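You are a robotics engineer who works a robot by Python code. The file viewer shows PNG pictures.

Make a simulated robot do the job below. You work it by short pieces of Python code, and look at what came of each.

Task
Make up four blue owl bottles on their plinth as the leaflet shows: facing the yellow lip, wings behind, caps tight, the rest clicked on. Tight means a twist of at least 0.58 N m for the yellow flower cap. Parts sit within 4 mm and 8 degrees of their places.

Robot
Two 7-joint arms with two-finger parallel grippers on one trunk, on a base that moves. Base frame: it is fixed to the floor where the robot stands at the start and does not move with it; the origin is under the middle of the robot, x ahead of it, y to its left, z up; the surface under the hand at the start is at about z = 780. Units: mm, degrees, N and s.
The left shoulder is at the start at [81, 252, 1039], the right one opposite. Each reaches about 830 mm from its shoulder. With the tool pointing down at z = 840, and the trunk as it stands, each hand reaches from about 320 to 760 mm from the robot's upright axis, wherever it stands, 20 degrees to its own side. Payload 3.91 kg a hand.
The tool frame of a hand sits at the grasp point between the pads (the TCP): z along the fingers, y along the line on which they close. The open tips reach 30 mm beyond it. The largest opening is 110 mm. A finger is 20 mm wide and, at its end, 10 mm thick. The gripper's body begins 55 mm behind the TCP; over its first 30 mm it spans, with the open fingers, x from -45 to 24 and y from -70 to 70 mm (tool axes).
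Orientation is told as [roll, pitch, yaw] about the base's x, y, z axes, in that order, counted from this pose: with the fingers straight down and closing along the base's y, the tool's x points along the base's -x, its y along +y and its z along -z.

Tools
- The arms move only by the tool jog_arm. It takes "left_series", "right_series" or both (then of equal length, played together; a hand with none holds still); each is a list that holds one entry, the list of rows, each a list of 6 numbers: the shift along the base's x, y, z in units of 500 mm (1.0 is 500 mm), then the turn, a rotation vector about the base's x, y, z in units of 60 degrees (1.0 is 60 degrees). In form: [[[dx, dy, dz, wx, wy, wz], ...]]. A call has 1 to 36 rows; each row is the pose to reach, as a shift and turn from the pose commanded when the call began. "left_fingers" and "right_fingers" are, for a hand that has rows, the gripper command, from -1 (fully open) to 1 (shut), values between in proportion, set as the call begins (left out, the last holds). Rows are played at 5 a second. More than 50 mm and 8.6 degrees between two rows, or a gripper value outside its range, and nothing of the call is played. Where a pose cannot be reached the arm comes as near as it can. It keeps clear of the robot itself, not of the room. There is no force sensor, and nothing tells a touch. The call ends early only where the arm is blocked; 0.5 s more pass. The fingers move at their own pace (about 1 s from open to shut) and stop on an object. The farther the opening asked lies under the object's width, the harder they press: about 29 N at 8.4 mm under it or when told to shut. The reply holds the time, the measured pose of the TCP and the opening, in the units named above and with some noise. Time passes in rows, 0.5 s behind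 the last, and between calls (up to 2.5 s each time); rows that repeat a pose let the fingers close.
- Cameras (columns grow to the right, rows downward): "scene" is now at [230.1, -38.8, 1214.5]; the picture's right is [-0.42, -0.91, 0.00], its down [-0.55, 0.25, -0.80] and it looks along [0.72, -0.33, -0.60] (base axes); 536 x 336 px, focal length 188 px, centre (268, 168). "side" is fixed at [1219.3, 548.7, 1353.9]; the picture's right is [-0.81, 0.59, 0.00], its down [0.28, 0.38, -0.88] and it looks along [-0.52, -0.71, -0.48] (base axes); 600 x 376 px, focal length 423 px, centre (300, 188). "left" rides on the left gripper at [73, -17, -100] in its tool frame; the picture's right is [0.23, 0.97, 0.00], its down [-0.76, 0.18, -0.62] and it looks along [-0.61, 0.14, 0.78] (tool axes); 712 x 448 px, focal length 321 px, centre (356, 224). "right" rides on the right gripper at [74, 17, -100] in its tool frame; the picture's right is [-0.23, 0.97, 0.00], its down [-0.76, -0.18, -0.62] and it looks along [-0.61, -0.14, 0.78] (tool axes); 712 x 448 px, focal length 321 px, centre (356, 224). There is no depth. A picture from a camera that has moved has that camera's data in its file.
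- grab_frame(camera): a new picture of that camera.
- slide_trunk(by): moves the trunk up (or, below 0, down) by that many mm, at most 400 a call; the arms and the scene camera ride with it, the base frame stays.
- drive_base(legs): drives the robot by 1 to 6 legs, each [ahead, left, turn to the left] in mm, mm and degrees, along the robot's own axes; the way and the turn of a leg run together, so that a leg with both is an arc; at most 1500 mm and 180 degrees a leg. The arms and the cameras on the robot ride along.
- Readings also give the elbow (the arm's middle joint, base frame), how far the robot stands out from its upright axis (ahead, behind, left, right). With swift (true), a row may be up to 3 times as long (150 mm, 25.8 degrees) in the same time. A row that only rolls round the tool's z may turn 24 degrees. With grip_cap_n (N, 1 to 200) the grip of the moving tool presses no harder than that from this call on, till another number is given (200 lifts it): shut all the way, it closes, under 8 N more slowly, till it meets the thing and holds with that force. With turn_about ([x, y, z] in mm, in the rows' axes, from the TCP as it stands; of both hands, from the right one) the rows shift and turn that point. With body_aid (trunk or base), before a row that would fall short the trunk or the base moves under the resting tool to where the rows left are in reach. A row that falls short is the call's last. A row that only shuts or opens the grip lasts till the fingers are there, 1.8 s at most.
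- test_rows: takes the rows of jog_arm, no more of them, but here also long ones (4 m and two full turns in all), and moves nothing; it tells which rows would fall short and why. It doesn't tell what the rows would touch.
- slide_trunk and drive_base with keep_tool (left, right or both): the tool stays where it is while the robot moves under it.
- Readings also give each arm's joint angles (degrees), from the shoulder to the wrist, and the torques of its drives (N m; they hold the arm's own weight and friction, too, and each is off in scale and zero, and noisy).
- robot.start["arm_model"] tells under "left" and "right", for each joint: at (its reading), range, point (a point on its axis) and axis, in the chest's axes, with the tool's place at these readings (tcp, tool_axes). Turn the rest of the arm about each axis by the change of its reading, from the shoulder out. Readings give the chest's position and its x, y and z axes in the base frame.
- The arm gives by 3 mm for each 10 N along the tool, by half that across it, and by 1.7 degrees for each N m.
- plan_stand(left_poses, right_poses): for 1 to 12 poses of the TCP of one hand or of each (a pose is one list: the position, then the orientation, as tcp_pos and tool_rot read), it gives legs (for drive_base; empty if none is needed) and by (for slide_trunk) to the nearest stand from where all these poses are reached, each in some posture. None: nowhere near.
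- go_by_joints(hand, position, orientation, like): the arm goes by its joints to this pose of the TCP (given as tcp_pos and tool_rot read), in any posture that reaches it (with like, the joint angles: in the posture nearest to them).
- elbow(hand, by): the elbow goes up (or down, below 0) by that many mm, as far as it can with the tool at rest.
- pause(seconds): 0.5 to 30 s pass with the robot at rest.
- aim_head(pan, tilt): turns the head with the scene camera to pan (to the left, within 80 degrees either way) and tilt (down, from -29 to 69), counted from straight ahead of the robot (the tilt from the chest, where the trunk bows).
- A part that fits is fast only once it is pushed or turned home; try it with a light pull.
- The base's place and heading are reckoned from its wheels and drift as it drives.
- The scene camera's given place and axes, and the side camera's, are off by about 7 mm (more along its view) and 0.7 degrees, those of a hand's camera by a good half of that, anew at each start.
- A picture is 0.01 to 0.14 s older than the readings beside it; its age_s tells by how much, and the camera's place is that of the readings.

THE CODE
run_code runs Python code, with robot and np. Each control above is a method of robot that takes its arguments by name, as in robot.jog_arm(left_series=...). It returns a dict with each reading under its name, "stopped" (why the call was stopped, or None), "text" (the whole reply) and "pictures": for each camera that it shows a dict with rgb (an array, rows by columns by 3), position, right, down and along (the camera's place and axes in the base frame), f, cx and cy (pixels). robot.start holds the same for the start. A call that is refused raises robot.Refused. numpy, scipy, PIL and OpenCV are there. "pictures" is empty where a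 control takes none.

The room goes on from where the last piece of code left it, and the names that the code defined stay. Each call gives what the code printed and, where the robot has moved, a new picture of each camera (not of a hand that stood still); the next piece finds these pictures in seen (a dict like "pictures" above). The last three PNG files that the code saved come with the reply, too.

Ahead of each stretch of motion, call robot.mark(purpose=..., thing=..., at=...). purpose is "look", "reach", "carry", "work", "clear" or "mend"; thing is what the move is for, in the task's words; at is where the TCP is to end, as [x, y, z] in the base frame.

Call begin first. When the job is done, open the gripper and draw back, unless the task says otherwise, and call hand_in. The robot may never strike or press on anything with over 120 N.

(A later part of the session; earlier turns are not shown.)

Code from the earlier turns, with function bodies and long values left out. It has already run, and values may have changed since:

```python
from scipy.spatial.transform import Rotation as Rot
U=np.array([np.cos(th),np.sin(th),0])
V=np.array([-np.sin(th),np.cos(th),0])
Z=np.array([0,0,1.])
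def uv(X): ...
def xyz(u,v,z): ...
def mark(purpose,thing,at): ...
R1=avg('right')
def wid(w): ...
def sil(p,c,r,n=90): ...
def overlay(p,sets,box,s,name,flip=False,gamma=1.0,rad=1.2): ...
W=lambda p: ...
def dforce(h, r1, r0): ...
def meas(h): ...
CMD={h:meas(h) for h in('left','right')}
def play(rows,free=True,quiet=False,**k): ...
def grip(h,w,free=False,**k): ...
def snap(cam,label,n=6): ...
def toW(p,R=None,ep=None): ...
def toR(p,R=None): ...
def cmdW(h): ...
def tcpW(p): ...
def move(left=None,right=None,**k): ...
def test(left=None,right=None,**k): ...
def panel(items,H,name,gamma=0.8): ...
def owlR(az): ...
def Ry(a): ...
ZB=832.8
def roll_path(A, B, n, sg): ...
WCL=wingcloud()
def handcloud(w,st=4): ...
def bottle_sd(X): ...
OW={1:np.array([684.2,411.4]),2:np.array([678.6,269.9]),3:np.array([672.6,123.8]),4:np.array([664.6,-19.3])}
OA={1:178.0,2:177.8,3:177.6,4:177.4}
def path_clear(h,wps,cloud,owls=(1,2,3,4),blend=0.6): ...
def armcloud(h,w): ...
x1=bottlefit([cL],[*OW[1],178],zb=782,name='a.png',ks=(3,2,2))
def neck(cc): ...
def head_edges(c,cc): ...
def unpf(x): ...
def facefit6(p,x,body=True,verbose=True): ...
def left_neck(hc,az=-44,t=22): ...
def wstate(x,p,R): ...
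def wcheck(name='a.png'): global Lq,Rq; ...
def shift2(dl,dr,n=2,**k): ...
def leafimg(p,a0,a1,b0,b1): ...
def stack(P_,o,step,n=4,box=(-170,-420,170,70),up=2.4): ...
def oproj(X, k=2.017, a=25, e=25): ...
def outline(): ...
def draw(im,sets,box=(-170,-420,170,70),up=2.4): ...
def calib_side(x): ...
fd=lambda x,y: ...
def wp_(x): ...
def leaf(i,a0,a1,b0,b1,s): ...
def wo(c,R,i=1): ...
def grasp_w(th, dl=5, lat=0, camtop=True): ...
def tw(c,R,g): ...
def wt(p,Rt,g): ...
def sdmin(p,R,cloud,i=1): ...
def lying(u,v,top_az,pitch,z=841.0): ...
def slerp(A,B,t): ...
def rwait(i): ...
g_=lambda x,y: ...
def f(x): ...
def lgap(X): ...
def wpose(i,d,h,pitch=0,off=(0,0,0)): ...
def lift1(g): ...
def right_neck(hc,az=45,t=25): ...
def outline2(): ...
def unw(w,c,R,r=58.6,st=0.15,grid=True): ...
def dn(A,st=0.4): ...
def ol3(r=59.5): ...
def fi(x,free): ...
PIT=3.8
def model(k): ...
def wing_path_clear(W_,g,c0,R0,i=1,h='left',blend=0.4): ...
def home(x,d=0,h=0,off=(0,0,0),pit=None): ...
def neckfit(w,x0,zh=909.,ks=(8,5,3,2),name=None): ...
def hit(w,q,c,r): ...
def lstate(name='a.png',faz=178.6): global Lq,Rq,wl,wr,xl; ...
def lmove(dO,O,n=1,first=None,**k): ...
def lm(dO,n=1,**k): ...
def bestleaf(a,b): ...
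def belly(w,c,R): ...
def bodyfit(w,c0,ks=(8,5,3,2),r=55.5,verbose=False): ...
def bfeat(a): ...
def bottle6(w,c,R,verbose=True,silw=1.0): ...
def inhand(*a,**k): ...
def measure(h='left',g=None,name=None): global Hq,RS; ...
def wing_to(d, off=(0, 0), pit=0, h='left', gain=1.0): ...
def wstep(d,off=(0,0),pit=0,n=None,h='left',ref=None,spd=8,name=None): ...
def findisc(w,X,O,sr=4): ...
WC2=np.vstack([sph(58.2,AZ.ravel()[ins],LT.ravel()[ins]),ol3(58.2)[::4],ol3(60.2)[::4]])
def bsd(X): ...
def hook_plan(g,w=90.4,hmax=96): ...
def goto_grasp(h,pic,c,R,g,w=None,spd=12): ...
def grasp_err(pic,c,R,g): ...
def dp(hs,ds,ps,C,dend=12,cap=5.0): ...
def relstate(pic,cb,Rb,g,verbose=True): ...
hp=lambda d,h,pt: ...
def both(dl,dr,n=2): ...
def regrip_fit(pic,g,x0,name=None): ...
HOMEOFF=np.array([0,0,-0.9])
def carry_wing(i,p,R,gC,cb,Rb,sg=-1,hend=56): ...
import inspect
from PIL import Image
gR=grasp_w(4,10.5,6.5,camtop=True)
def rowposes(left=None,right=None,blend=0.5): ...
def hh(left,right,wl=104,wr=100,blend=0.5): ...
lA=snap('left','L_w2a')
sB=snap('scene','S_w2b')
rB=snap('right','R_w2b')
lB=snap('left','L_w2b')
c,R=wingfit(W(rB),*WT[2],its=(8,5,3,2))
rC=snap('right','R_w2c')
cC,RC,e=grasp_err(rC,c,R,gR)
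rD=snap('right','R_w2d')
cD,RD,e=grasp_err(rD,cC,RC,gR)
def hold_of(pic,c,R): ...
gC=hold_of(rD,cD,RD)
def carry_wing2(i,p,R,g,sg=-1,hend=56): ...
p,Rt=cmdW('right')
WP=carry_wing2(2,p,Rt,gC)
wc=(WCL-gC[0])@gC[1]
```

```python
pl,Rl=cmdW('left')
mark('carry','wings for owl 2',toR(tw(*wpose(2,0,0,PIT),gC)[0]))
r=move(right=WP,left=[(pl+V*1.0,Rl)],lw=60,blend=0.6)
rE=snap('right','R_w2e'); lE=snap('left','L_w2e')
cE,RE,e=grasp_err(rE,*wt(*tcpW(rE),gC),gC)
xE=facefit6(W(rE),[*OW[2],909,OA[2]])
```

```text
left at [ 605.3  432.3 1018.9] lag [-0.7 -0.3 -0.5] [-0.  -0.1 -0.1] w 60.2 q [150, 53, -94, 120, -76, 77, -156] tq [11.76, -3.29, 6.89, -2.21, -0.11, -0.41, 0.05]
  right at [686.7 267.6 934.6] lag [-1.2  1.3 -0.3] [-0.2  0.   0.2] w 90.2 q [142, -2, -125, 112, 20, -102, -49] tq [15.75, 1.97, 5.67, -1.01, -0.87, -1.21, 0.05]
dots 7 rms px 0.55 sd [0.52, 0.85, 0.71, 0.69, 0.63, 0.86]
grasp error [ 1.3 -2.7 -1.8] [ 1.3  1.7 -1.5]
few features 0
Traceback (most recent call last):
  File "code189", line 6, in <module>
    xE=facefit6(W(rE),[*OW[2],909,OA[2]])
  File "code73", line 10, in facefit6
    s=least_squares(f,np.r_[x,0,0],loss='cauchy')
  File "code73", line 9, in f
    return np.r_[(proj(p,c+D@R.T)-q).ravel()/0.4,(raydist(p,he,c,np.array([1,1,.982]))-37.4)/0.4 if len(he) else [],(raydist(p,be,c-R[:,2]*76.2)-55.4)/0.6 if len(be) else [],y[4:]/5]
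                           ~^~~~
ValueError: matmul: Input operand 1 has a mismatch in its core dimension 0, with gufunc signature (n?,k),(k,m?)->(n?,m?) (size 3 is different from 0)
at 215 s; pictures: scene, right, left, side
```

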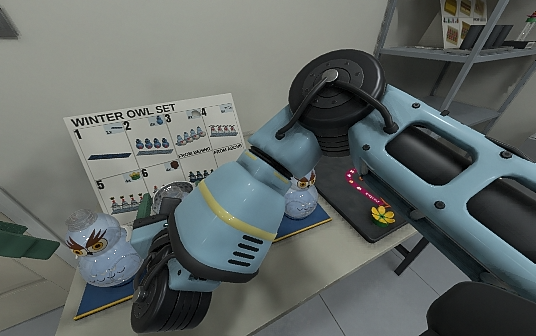

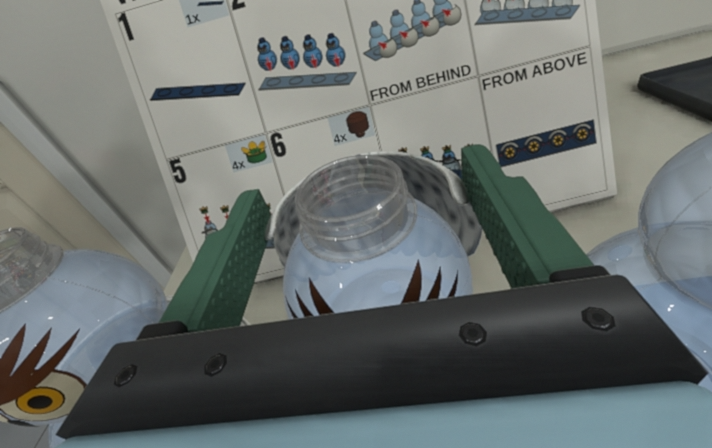

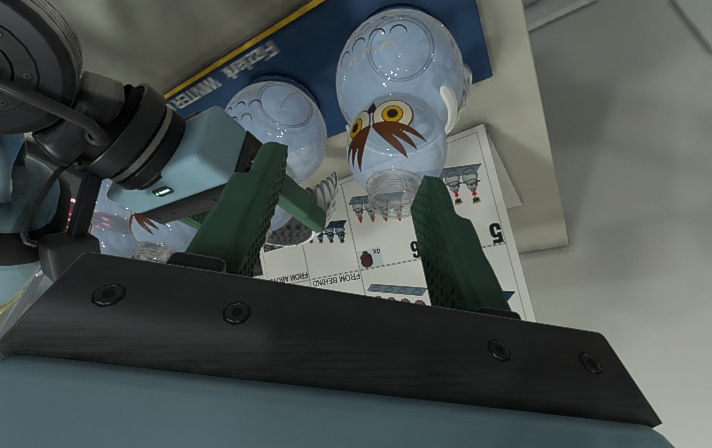

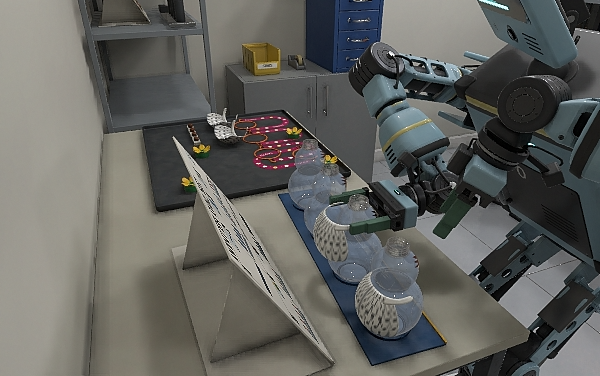

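```python
xn=neckfit(W(rE),OW[2],909.,name='/tmp/n.png'); print(xn)
c_,R_=wt(*tcpW(rE),gC); h=xyz(*xn)
overlay(W(rE),[c_+ol3()@R_.T]+neck(h)+[sil(W(rE),h,37.6)],(230,120,520,330),4.5,'/tmp/n.png')
print('wing centre rel. body', np.round(owlR(OA[2]).T@(c_-(h-Z*76.2)),1))
```

```text
fit n 91 med 0.47 inl 0.71
[678.3 269.6 910.4]
wing centre rel. body [-27.8  -1.2  54.4]
at 215 s; pictures: n.png
```

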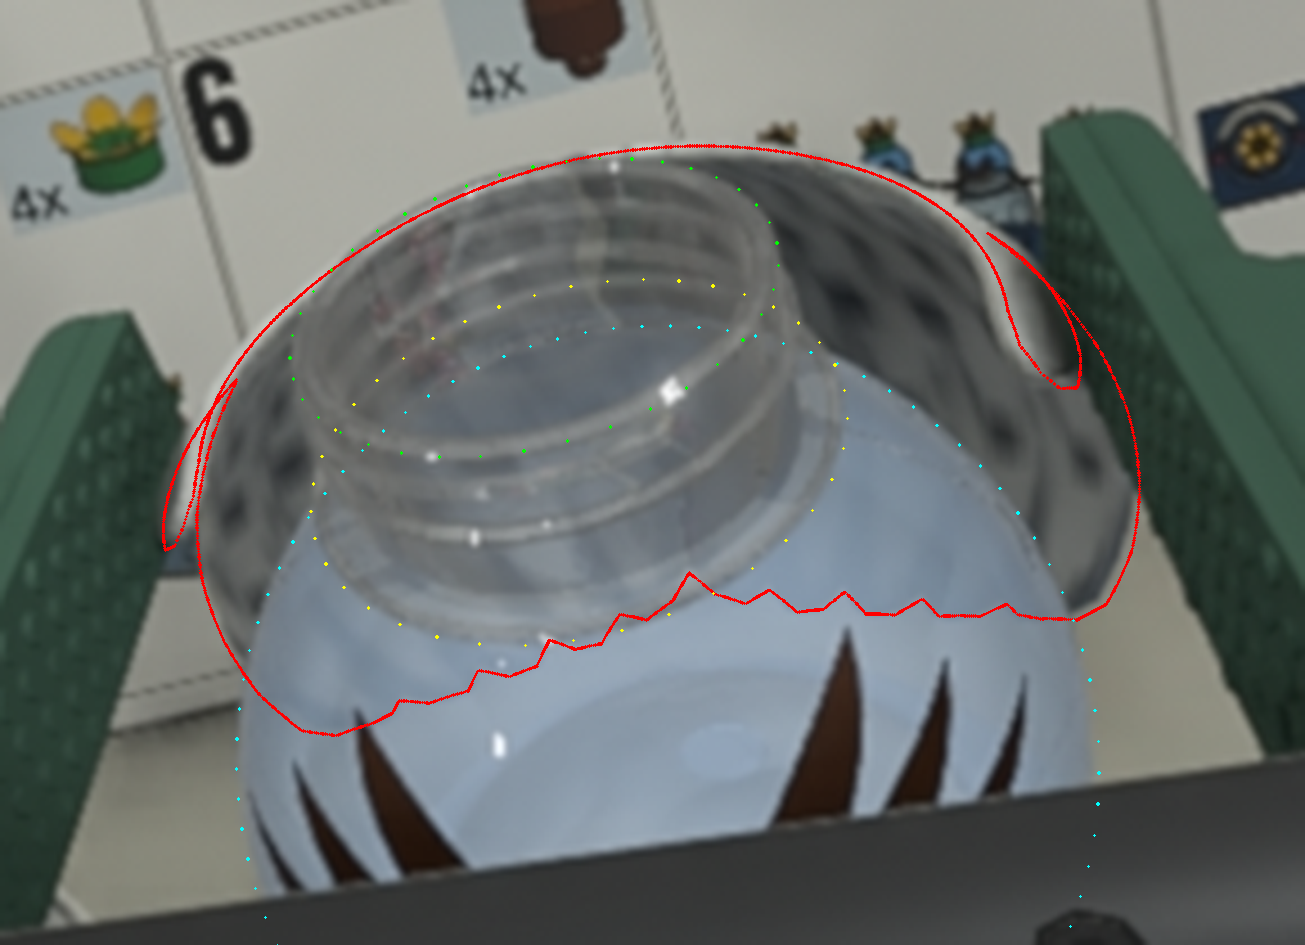

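```python
HK=[(42,28.5,1.8),(36,28.5,-0.2),(30,27,-2.2),(24,25.5,-2.2),(18,22,-2.2),(12,19,1.8),(6,16.5,1.8),(0.3,13,3.8)]
def hookwps(x,g,pic,h='right',HK=HK,spd=9):
    p,Rt=tcpW(pic); pc,Rc=cmdW(h); out=[]
    for hh_,d,pt in HK:
        a=tw(*home(x,d,hh_,HOMEOFF*0,pt),g); out.append((a[0]+(pc-p),a[1]@Rt.T@Rc,spd,3))
    return out
x2=np.r_[xn[:2],909.7,177.9]
HW=hookwps(x2,gC,rE)
hc=xyz(678.0,270.5,909+2.0); pn,Rn=left_neck(hc)
LW=[(pn-Rn[:,2]*48,Rn,30),(pn,Rn,12)]
test(left=LW,right=HW); hh(LW,HW,60,90); path_clear('right',HW,armcloud('right',90)); path_clear('right',HW,wc); path_clear('left',LW,armcloud('left',60))
```

```text
12 rows: every row is in reach
hand-hand [56, 46, 40, 36, 20, 8, 19, 28, 35, 42, 48, 48]
clear owls 1 (at 0.97) leaflet 136 lowest 824
clear owls 1 (at 0.97) leaflet 72 lowest 795
clear owls 11 (at 0.97) leaflet 173 lowest 947
at 215 s; pictures: scene, side
```

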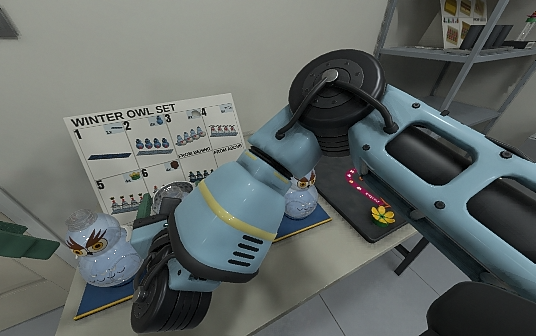

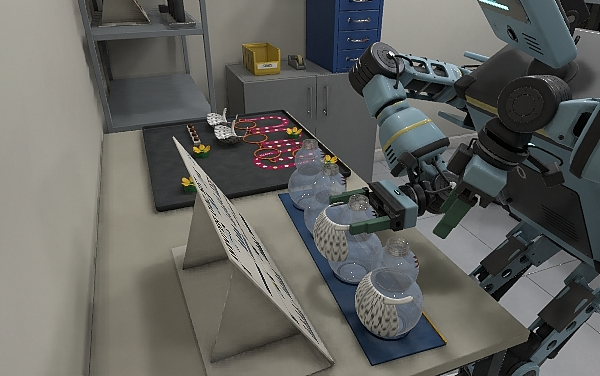

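```python
hs,ds,ps,C=hook_plan(gC)
def hclear(h_,d,pt,g=gC):
    HC=g[0]+handcloud(90.4,3)@g[1].T
    return round(float(bottle_sd(WCL@Ry(pt).T+[-d,0,h_]).min()),1),round(float(bottle_sd(HC@Ry(pt).T+[-d,0,h_]).min()),1),round(float(bsd(WC2@Ry(pt).T+[-d,0,h_]).min()),1)
for a in HK: print(a,hclear(*a))
for a in [(18,21,-2.2),(12,18,1.8),(6,15,1.8),(3,13,3.8),(0,10.5,3.8),(0,8,3.8),(0,4,3.8),(0,0,3.8),(1.5,10.5,3.8),(1.5,13,3.8)]: print(a,hclear(*a))
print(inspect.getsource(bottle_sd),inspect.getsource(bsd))
```

```text
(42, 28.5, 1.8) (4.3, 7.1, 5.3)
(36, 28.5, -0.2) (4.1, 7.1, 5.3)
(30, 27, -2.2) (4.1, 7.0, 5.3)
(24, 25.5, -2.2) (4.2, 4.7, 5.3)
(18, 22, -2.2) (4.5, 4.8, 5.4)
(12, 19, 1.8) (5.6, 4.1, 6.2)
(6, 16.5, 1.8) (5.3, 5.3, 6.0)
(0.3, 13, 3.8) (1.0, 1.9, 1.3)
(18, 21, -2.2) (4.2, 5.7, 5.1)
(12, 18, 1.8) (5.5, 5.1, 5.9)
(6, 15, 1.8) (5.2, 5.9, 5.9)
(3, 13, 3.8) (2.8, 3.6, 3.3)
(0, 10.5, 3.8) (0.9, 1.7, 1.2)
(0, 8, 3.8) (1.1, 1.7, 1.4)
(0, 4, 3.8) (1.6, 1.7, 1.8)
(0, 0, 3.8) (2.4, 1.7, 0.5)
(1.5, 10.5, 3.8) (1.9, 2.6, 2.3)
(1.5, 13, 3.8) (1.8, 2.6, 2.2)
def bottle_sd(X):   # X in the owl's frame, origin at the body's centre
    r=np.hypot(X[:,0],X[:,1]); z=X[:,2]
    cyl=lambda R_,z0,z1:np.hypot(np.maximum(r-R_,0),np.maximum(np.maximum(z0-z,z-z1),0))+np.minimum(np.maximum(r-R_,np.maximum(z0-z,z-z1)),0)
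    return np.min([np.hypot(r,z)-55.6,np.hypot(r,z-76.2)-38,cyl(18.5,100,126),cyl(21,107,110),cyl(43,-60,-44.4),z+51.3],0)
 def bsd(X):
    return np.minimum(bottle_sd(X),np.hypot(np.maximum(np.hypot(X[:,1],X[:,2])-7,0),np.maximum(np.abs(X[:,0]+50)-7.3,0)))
at 215 s; pictures: none, as the robot has not moved
```

```python
HK=[(42,28.5,1.8),(36,28.5,-0.2),(30,27,-2.2),(24,25,-2.2),(18,21.3,-2.2),(12,18,1.0),(5,14.5,2.3)]
HW=hookwps(x2,gC,rE,HK=HK)
pl,Rl=cmdW('left')
LW=[(pn-Rn[:,2]*55+V*20+Z*5,Rn,20),(pn-Rn[:,2]*25,Rn,20),(pn,Rn,16)]
test(left=LW,right=HW); hh(LW,HW,60,90); path_clear('left',LW,armcloud('left',60))
```

```text
13 rows: every row is in reach
hand-hand [57, 50, 47, 46, 44, 36, 28, 23, 25, 32, 38, 41, 40]
clear owls 11 (at 0.98) leaflet 173 lowest 947
at 215 s; pictures: scene, side
```

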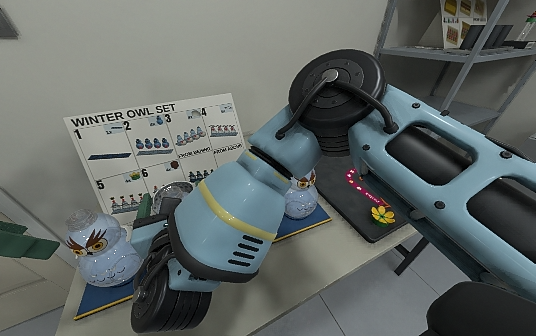

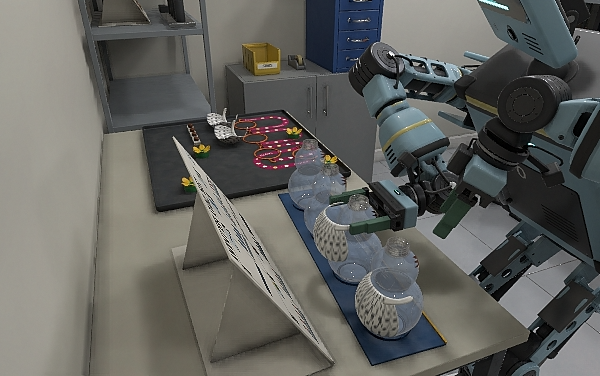

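```python
mark('carry','wings for owl 2',toR(tw(*wpose(2,0,0,PIT),gC)[0]))
r=move(left=LW,right=HW)
rF=snap('right','R_w2f'); lF=snap('left','L_w2f')
xF=facefit6(W(rF),x2)
def wrel(pic,x,g):
    c_,R_=wt(*tcpW(pic),g); c0,R0=home(x,0,0,HOMEOFF*0,0)
    e=R0.T@(c_-c0); er=np.degrees(Rot.from_matrix(R0.T@R_).as_rotvec()); print('wing rel: fwd,left,up',np.round(e,1),'rot',np.round(er,1)); return e,er
wrel(rF,xF,gC)
xl=neckfit(W(lF),xF[:2],911.,name='/tmp/n.png'); print(xl)
pL,RL=tcpW(lF); print('neck in left tool',np.round(RL.T@(xyz(*xl)+Z*45.5-pL),1))
```

```text
left at [672.6 272.7 979.1] lag [ 0.2 -0.7  0.4] [ 0.1  0.3 -0.2] w 60.2 q [144, 24, -97, 99, -83, 70, -148] tq [17.07, 0.35, 8.08, -1.52, -0.16, -0.42, 0.14]
  right at [673.8 265.4 884.3] lag [ 0.1 -0.6  0.3] [ 0.1 -0.   0.1] w 90.2 q [135, -5, -129, 110, 15, -106, -45] tq [15.02, 0.86, 5.2, -0.96, -0.97, -1.57, 0.07]
R_w2f 12 19 2 [677.3 270.4 909.1 178.    0.1  -0. ] rms 0.4 sd [0.2 0.1 0.1 0.2 0.1 0.3]
wing rel: fwd,left,up [-16.1   1.8   5.9] rot [-0.   2.3 -0.1]
fit n 123 med 0.37 inl 0.7
[676.2 271.5 909.6]
neck in left tool [ 2.8 -0.2 24.6]
at 218 s; pictures: scene, right, left, side, n.png
```

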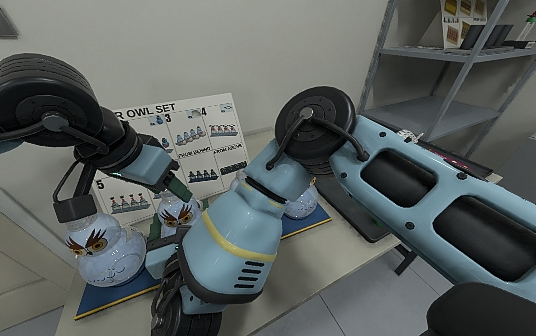

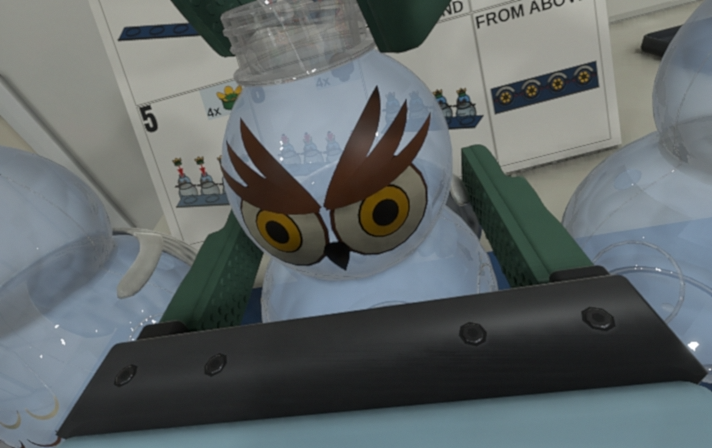

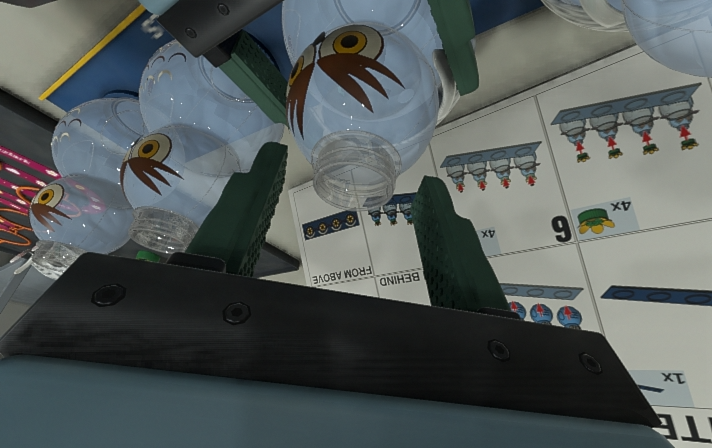

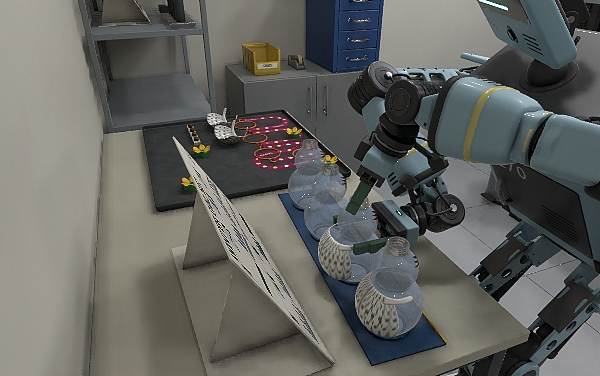

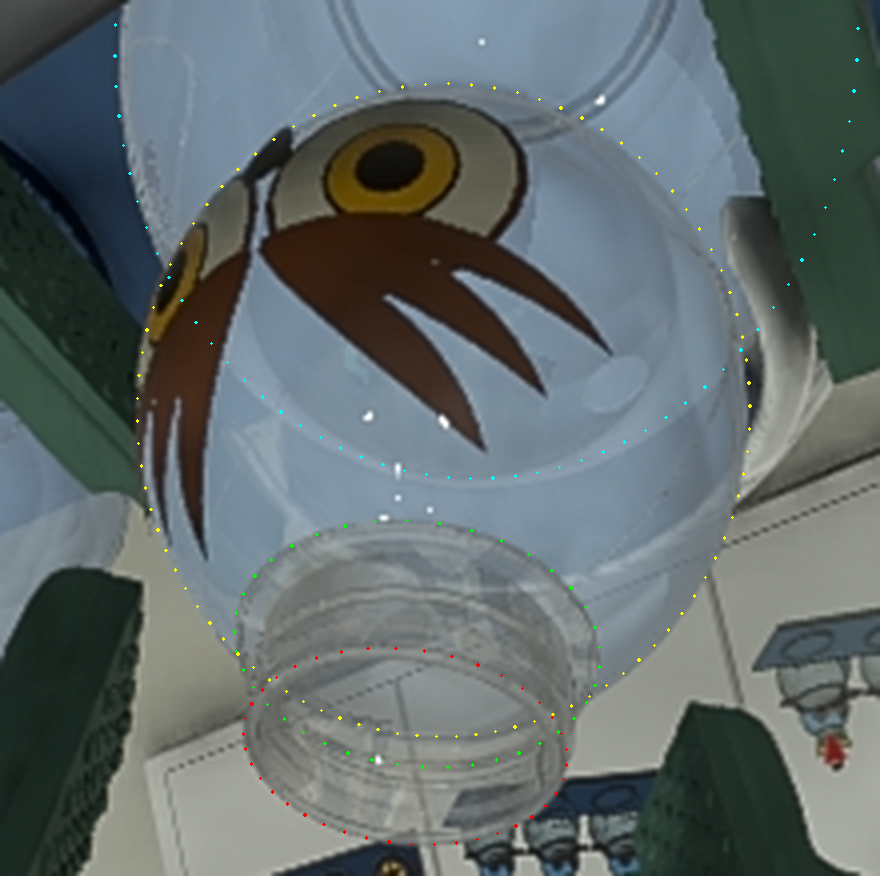

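```python
def rowsW(free=False,lw=None,rw=None,**kw):
    rows={}; k={a:b for a,b in kw.items() if a not in('left','right')}
    for h in('left','right'):
        if kw.get(h) is None: continue
        p0,R0=CMD[h]; rr=[]
        for a in kw[h]:
            p,R=toR(a[0],a[1]); rr.append([float(t) for t in np.r_[(p-p0)/500,np.degrees(Rot.from_matrix(R@R0.T).as_rotvec())/60]])
        rows[h+'_series']=[rr]
    if lw is not None: k['left_fingers']=wid(lw)
    if rw is not None: k['right_fingers']=wid(rw)
    return play(rows,free=free,**k)
def wtarget(x,g,pic,d,h_=0,pt=4.2,h='right',off=(0,0,-0.5)):
    p,Rt=tcpW(pic); pc,Rc=cmdW(h); a=tw(*home(x,d,h_,off,pt),g); return (a[0]+(pc-p),a[1]@Rt.T@Rc)
pc,Rc=cmdW('left'); pl1=pc+RL[:,0]*2.0
mark('work','wings onto owl 2',toR(tw(*wpose(2,0,0,PIT),gC)[0]))
r=rowsW(left=[(pl1,Rc)]*3,right=[wtarget(xF,gC,rF,13,3.2,3),wtarget(xF,gC,rF,10.5,1.2,3.8),wtarget(xF,gC,rF,8,0.3,4.2)],lw=10,free={'left':False,'right':True})
rL0=r; rR0=r
rG=snap('right','R_w2g'); xG=facefit6(W(rG),xF[:4]); wrel(rG,xG,gC)
```

```text
left at [671.3 273.4 978.8] lag [ 0.2 -1.1  0.7] [-0.   0.1 -0.1] w 34.2 q [144, 24, -97, 100, -83, 70, -147] tq [16.24, 0.45, 7.85, -2.19, -0.31, -0.41, -0.08]
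  right at [664.3 268.1 877.2] lag [ 0.2  0.1 -0.1] [ 0.1 -0.2  0.1] w 90.2 q [134, -6, -131, 110, 14, -109, -44] tq [13.42, 0.88, 4.45, 0.73, -0.04, -1.24, -0.13]
R_w2g 15 27 2 [675.9 271.7 909.2 178.2  -0.6   0.1] rms 0.6 sd [0.3 0.1 0.2 0.2 0.2 0.5]
wing rel: fwd,left,up [-9.8 -0.  -0.4] rot [-0.7  4.4 -0.2]
at 219 s; pictures: scene, right, left, side
```

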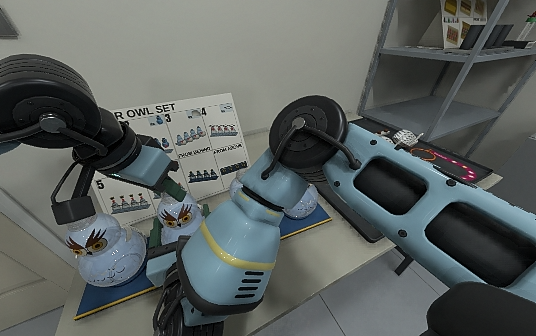

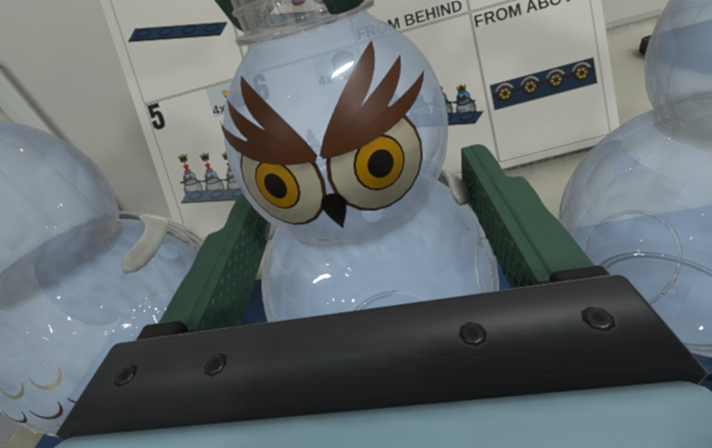

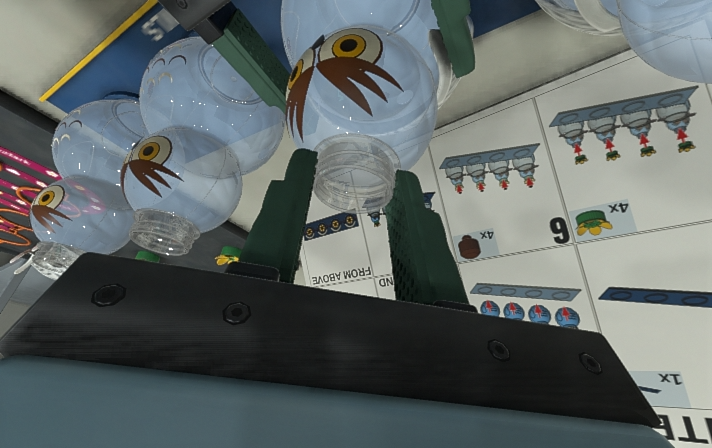

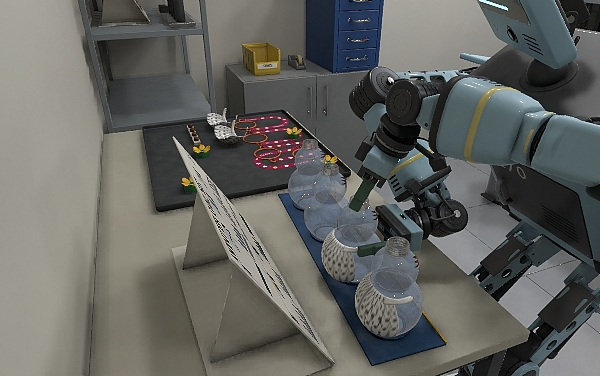

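```python
pc,Rc=cmdW('left')
Lr=[(pc-Z*5,Rc),(pc-Z*10,Rc),(pc-Z*13+U*0.5,Rc)]+[(pc-Z*13+U*(1+0.4*k),Rc) for k in range(4)]
Rr_=[wtarget(xG,gC,rG,d,0,4.3) for d in (7.5,5,2,-1,-4,-7,-8.5)]
r=rowsW(left=Lr,right=Rr_)
print('right',dforce('right',r,rR0),'left',dforce('left',r,rL0))
rH=snap('right','R_w2h'); xH=facefit6(W(rH),xG[:4]); wrel(rH,xH,gC)
```

```text
left at [669.7 271.6 978.8] lag [-3.6 -2.8 13.7] [-0.6 -0.2 -0.2] w 34.2 q [143, 24, -97, 100, -84, 69, -147] tq [5.76, 0.72, -1.42, -2.52, -1.42, 0.83, 0.07]
  right at [653.5 268.  877.9] lag [ 7.5 -1.1  0.7] [-0.  -0.2 -0.3] w 90.4 q [133, -7, -131, 111, 14, -111, -44] tq [11.22, -3.37, 4.93, 7.35, 0.28, -3.02, -0.03]
right [-26.3  -7.3   3.5   0.1  -0.4   0.1] left [  8.6  -0.1 -24.2   0.1  -0.5   0.3]
R_w2h 16 29 5 [675.1 269.7 909.3 178.2  -0.1  -0.2] rms 0.43 sd [0.2 0.1 0.2 0.2 0.1 0.4]
wing rel: fwd,left,up [ 0.6 -0.4  0.2] rot [ 0.5  4.2 -0.3]
at 221 s; pictures: scene, right, side
```

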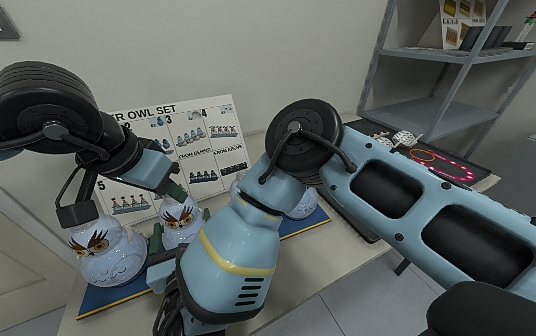

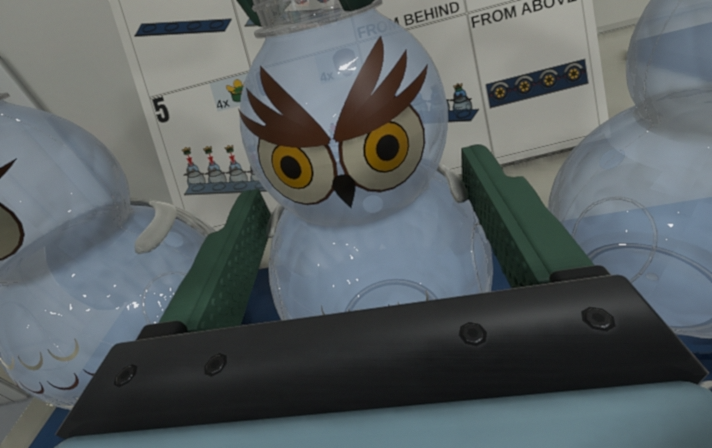

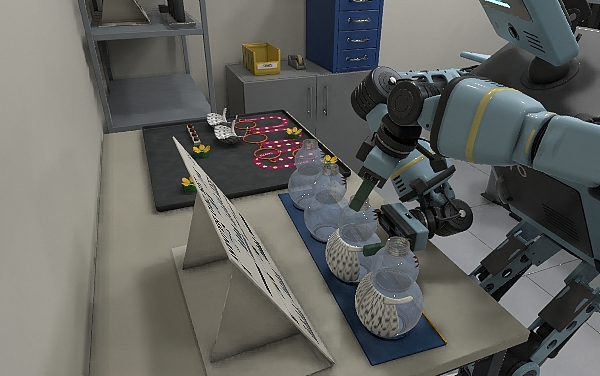

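```python
pc,Rc=cmdW('right'); pm,Rm=toW(*meas('right')); lag=pm-pc; print(uv(lag))
r=rowsW(right=[(pc+lag*0.5,Rc),(pc+lag*0.88,Rc)])
print('right',dforce('right',r,rR0))
fw=owlR(xH[3])[:,0]
pc,Rc=cmdW('right')
r=rowsW(right=[(pc,Rc),(pc,Rc),(pc-fw*2.5,Rc),(pc-fw*5,Rc)],grip_cap_n=2,rw=68)
print('right',dforce('right',r,rR0))
rI=snap('right','R_w2i'); xI=facefit6(W(rI),xH[:4]); wrel(rI,xI,gC)
c0,R0=home(xI,0,0,(0,0,-0.5),4.4); c_,R_=wt(*tcpW(rI),gC)
sI=snap('side','D_w2i'); lI=snap('left','L_w2i')
panel([(W(rI),(200,130,540,330),[c0+ol3()@R0.T,c_+ol3()@R_.T])],800,'/tmp/a.png')
```

```text
[ 7.5 -1.1  0.7]
  right at [654.4 267.7 878.4] lag [ 1.8 -0.4  0.6] [-0.   0.1 -0. ] w 90.3 q [134, -7, -131, 111, 14, -110, -44] tq [14.0, 1.2, 4.15, 2.7, 0.23, -2.79, 0.07]
right [-9.6 -7.4  4.   0.2 -0.1  0.2]
  right at [654.8 267.3 878. ] lag [-2.8 -0.7  0.2] [ 0.1 -0.2 -0. ] w 91.5 q [133, -7, -131, 111, 14, -110, -44] tq [14.19, 3.2, 3.76, -1.33, 0.37, -1.4, -0.03]
right [ 6.5 -0.9 -0.5  0.1  0.1 -0.3]
R_w2i 16 30 5 [677.  269.4 908.9 178.3  -0.3   0.1] rms 0.63 sd [0.2 0.1 0.2 0.2 0.1 0.3]
wing rel: fwd,left,up [ 0.7 -0.3  0.8] rot [ 0.2  4.5 -0.2]
at 223 s; pictures: scene, side, a.png
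```

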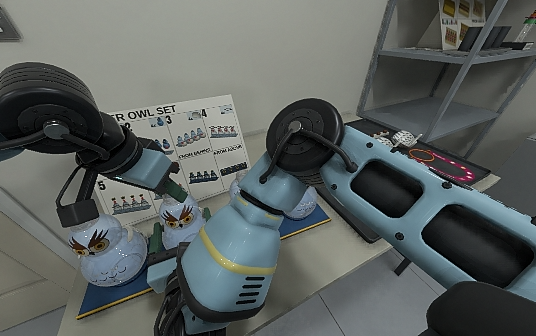

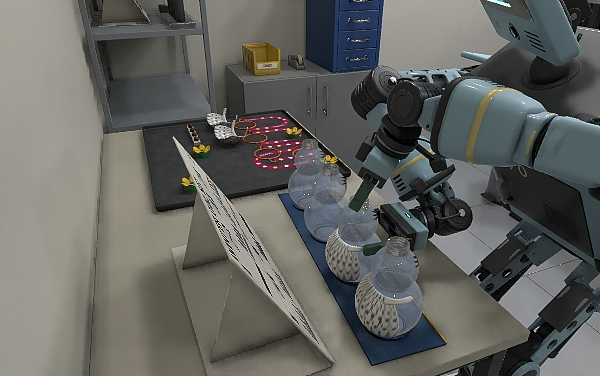

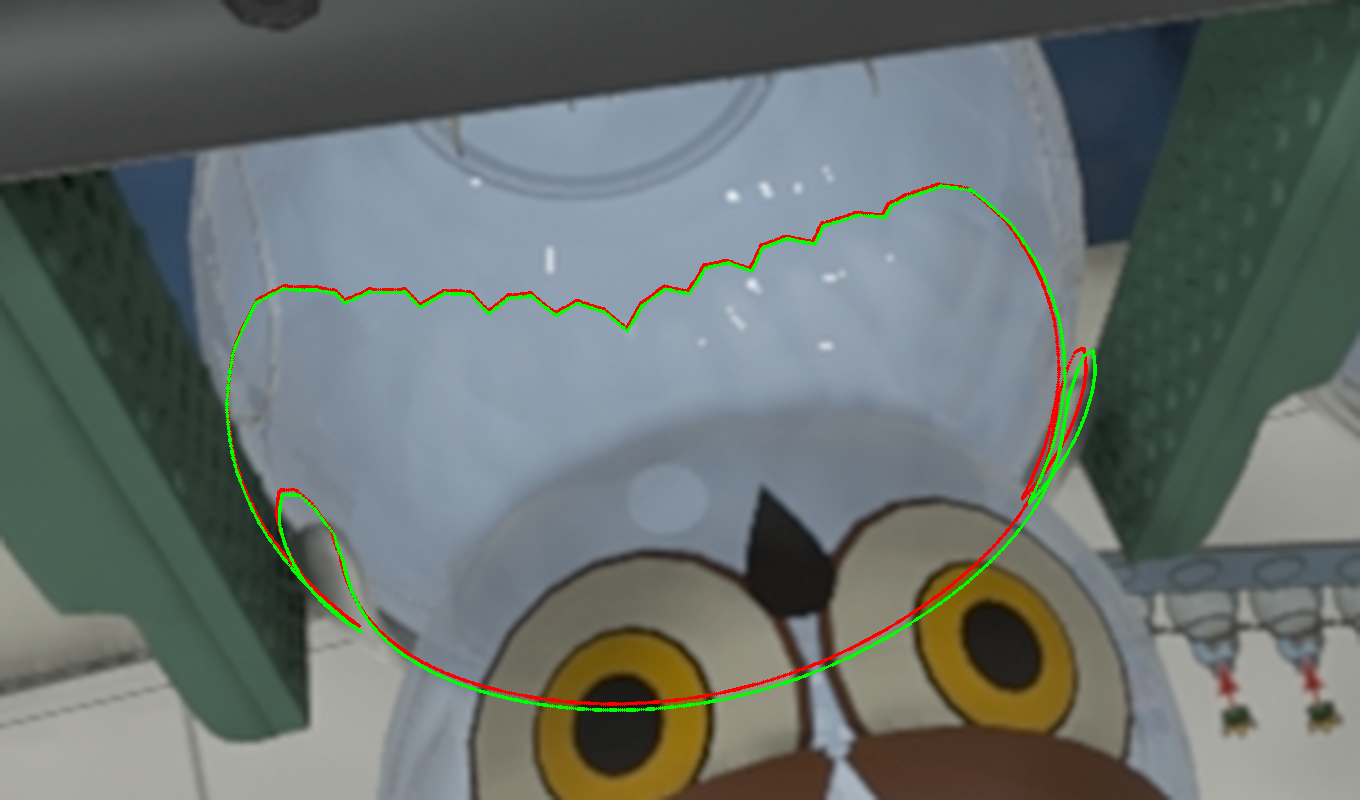

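```python
def mod(pic,x):
    c_,R_=wt(*tcpW(pic),gC); c0,R0=home(x,0,0,(0,0,-0.5),4.4); return [c0+ol3()[::3]@R0.T,c_+ol3()[::3]@R_.T]
ims=[]
for pic,x in ((rF,xF),(rG,xG),(rH,xH),(rI,xI)):
    a=overlay(W(pic),mod(pic,x),(420,140,500,240),4.4,None,False,gamma=0.7,rad=1); b=overlay(W(pic),mod(pic,x),(220,170,300,270),4.4,None,False,gamma=0.7,rad=1)
    ims.append(np.vstack([np.array(a),np.array(b)]))
Image.fromarray(np.hstack(ims)).save('/tmp/a.png')
ims=[]
for pic,x in ((lF,xF),(lI,xI)):
    c0,R0=home(x,0,0,(0,0,-0.5),4.4)
    ims.append(np.array(overlay(W(pic),[c0+ol3()[::3]@R0.T],(380,0,500,150),5.5,None,True,gamma=0.7,rad=1)))
Image.fromarray(np.hstack(ims)).save('/tmp/b.png')
c0,R0=home(xI,0,0,(0,0,-0.5),4.4)
overlay(W(sI),[c0+ol3()[::6]@R0.T],(310,200,440,350),6.5,'/tmp/c.png',False,gamma=0.7,rad=1)
```

```text
at 223 s; pictures: a.png, b.png, c.png
```

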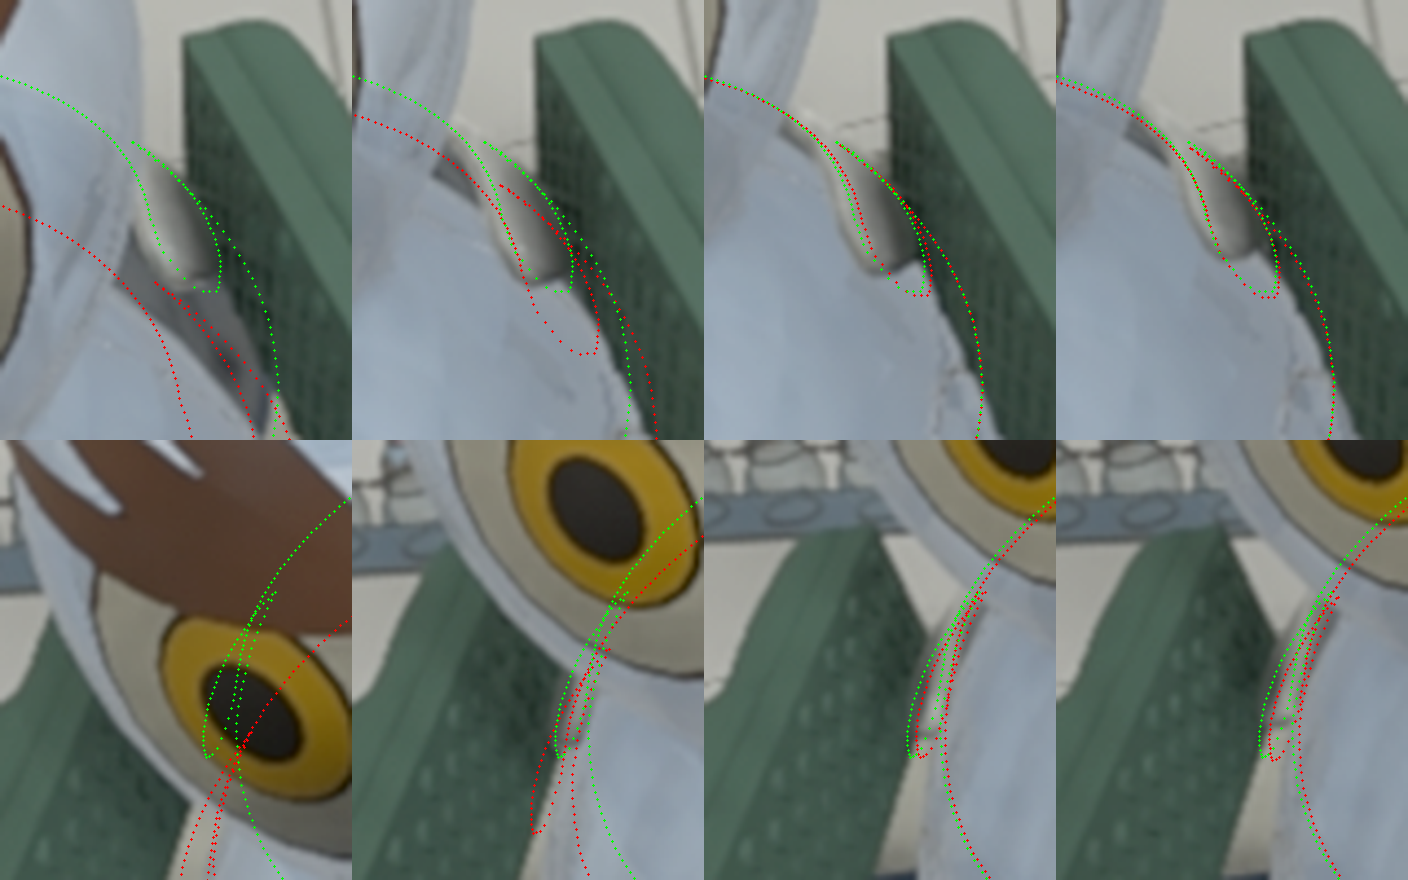

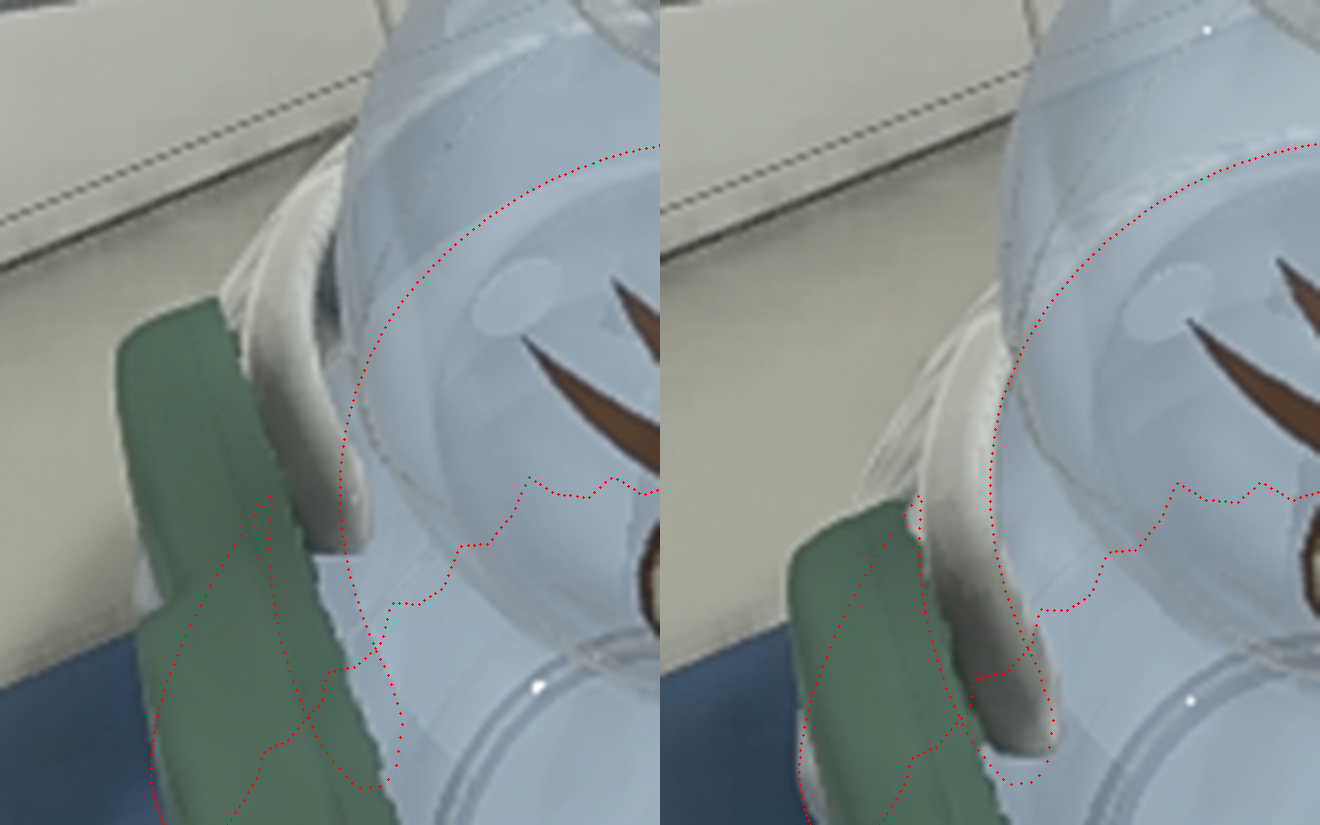

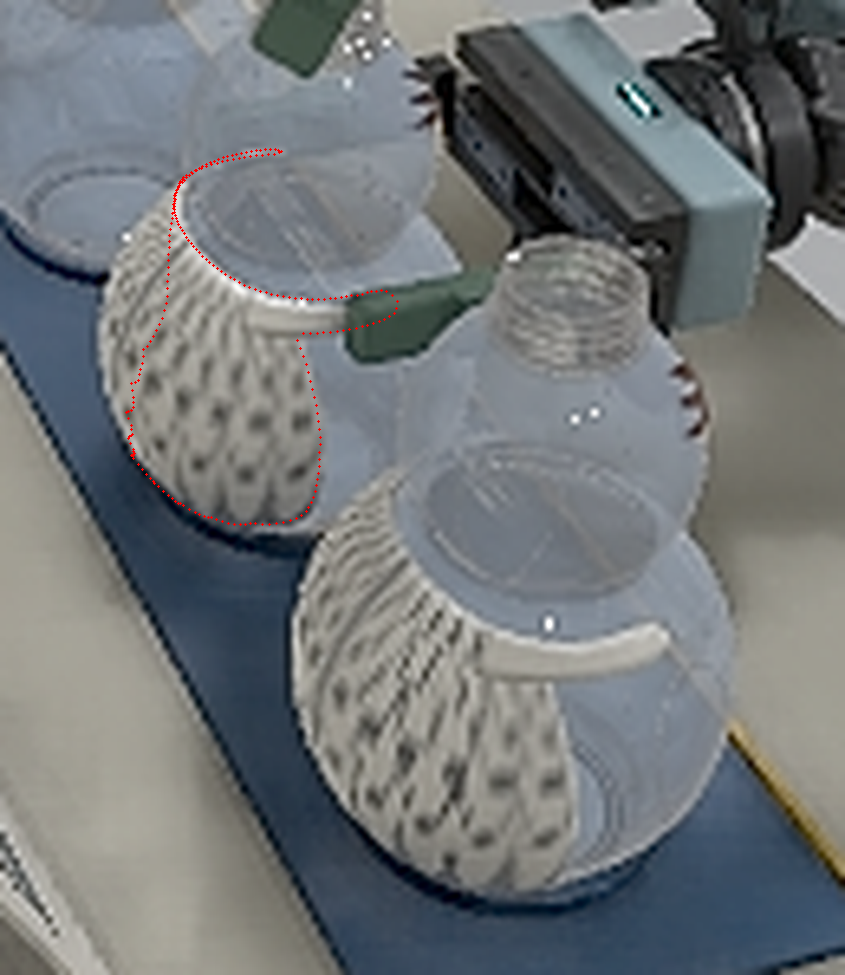

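```python
x1=facefit6(W(lB),[682,414.5,909,178.5]); x1s=facefit6(W(sB),[682,414.5,909,178.5]); x1a=facefit6(W(lA),[682,414.5,909,178.5])
xlI=facefit6(W(lI),xI[:4])
ims=[]
for pic,x,bx in ((lB,x1,(400,30,520,180)),(lA,x1a,(230,60,330,185)),(lI,xlI,(380,0,500,150))):
    c0,R0=home(x,0,0,(0,0,-0.5),4.4)
    ims.append(np.array(overlay(W(pic),[c0+ol3()[::3]@R0.T],bx,600/(bx[3]-bx[1]),None,True,gamma=0.7,rad=1)))
Image.fromarray(np.hstack(ims)).save('/tmp/b.png')
c0,R0=home(x1,0,0,(0,0,-0.5),4.4); c1,R1=home(xI,0,0,(0,0,-0.5),4.4)
overlay(W(sI),[c0+ol3()[::6]@R0.T,c1+ol3()[::6]@R1.T],(310,200,440,350),6.5,'/tmp/c.png',False,gamma=0.7,rad=1)
overlay(W(rI),[c0+ol3()[::3]@R0.T],(90,170,260,330),6,'/tmp/a.png',False,gamma=0.7,rad=1)
```

```text
L_w2b 15 25 49 [682.3 413.4 906.6 179.7   0.   -0.2] rms 0.68 sd [0.4 0.3 0.6 0.3 0.2 0.2]
S_w2b 5 27 38 [686.  416.2 904.4 177.4   0.5   0.6] rms 0.68 sd [1.  0.6 1.  0.7 0.4 0.5]
few features 0
Traceback (most recent call last):
  File "code199", line 1, in <module>
    x1=facefit6(W(lB),[682,414.5,909,178.5]); x1s=facefit6(W(sB),[682,414.5,909,178.5]); x1a=facefit6(W(lA),[682,414.5,909,178.5])
                                                                                             ~~~~~~~~^^^^^^^^^^^^^^^^^^^^^^^^^^^^^
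  File "code73", line 10, in facefit6
    s=least_squares(f,np.r_[x,0,0],loss='cauchy')
  File "code73", line 9, in f
    return np.r_[(proj(p,c+D@R.T)-q).ravel()/0.4,(raydist(p,he,c,np.array([1,1,.982]))-37.4)/0.4 if len(he) else [],(raydist(p,be,c-R[:,2]*76.2)-55.4)/0.6 if len(be) else [],y[4:]/5]
                           ~^~~~
ValueError: matmul: Input operand 1 has a mismatch in its core dimension 0, with gufunc signature (n?,k),(k,m?)->(n?,m?) (size 3 is different from 0)
at 223 s; pictures: none, as the robot has not moved
```

```python
xlI=facefit6(W(lI),xI[:4]); x1E=facefit6(W(lE),x1[:4])
ims=[]
for pic,x,bx in ((lB,x1,(400,30,520,180)),(lE,x1E,(400,30,520,180)),(lI,xlI,(380,0,500,150))):
    c0,R0=home(x,0,0,(0,0,-0.5),4.4)
    ims.append(np.array(overlay(W(pic),[c0+ol3()[::3]@R0.T],bx,600/(bx[3]-bx[1]),None,True,gamma=0.7,rad=1)))
Image.fromarray(np.hstack(ims)).save('/tmp/b.png')
c0,R0=home(np.r_[682,414.5,909,178.8],0,0,(0,0,-0.5),4.4); c1,R1=home(xI,0,0,(0,0,-0.5),4.4)
overlay(W(sI),[c0+ol3()[::6]@R0.T,c1+ol3()[::6]@R1.T],(310,200,440,350),6.5,'/tmp/c.png',False,gamma=0.7,rad=1)
overlay(W(rI),[c0+ol3()[::3]@R0.T],(90,170,260,330),6,'/tmp/a.png',False,gamma=0.7,rad=1)
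```

```text
L_w2i 11 20 13 [674.5 270.5 912.1 178.2   0.3   0. ] rms 0.42 sd [0.3 0.3 0.7 0.4 0.3 0.6]
L_w2e 16 20 49 [681.9 413.2 906.8 179.3   0.1  -0.1] rms 0.68 sd [0.5 0.3 0.6 0.3 0.2 0.2]
at 223 s; pictures: b.png, c.png, a.png
```

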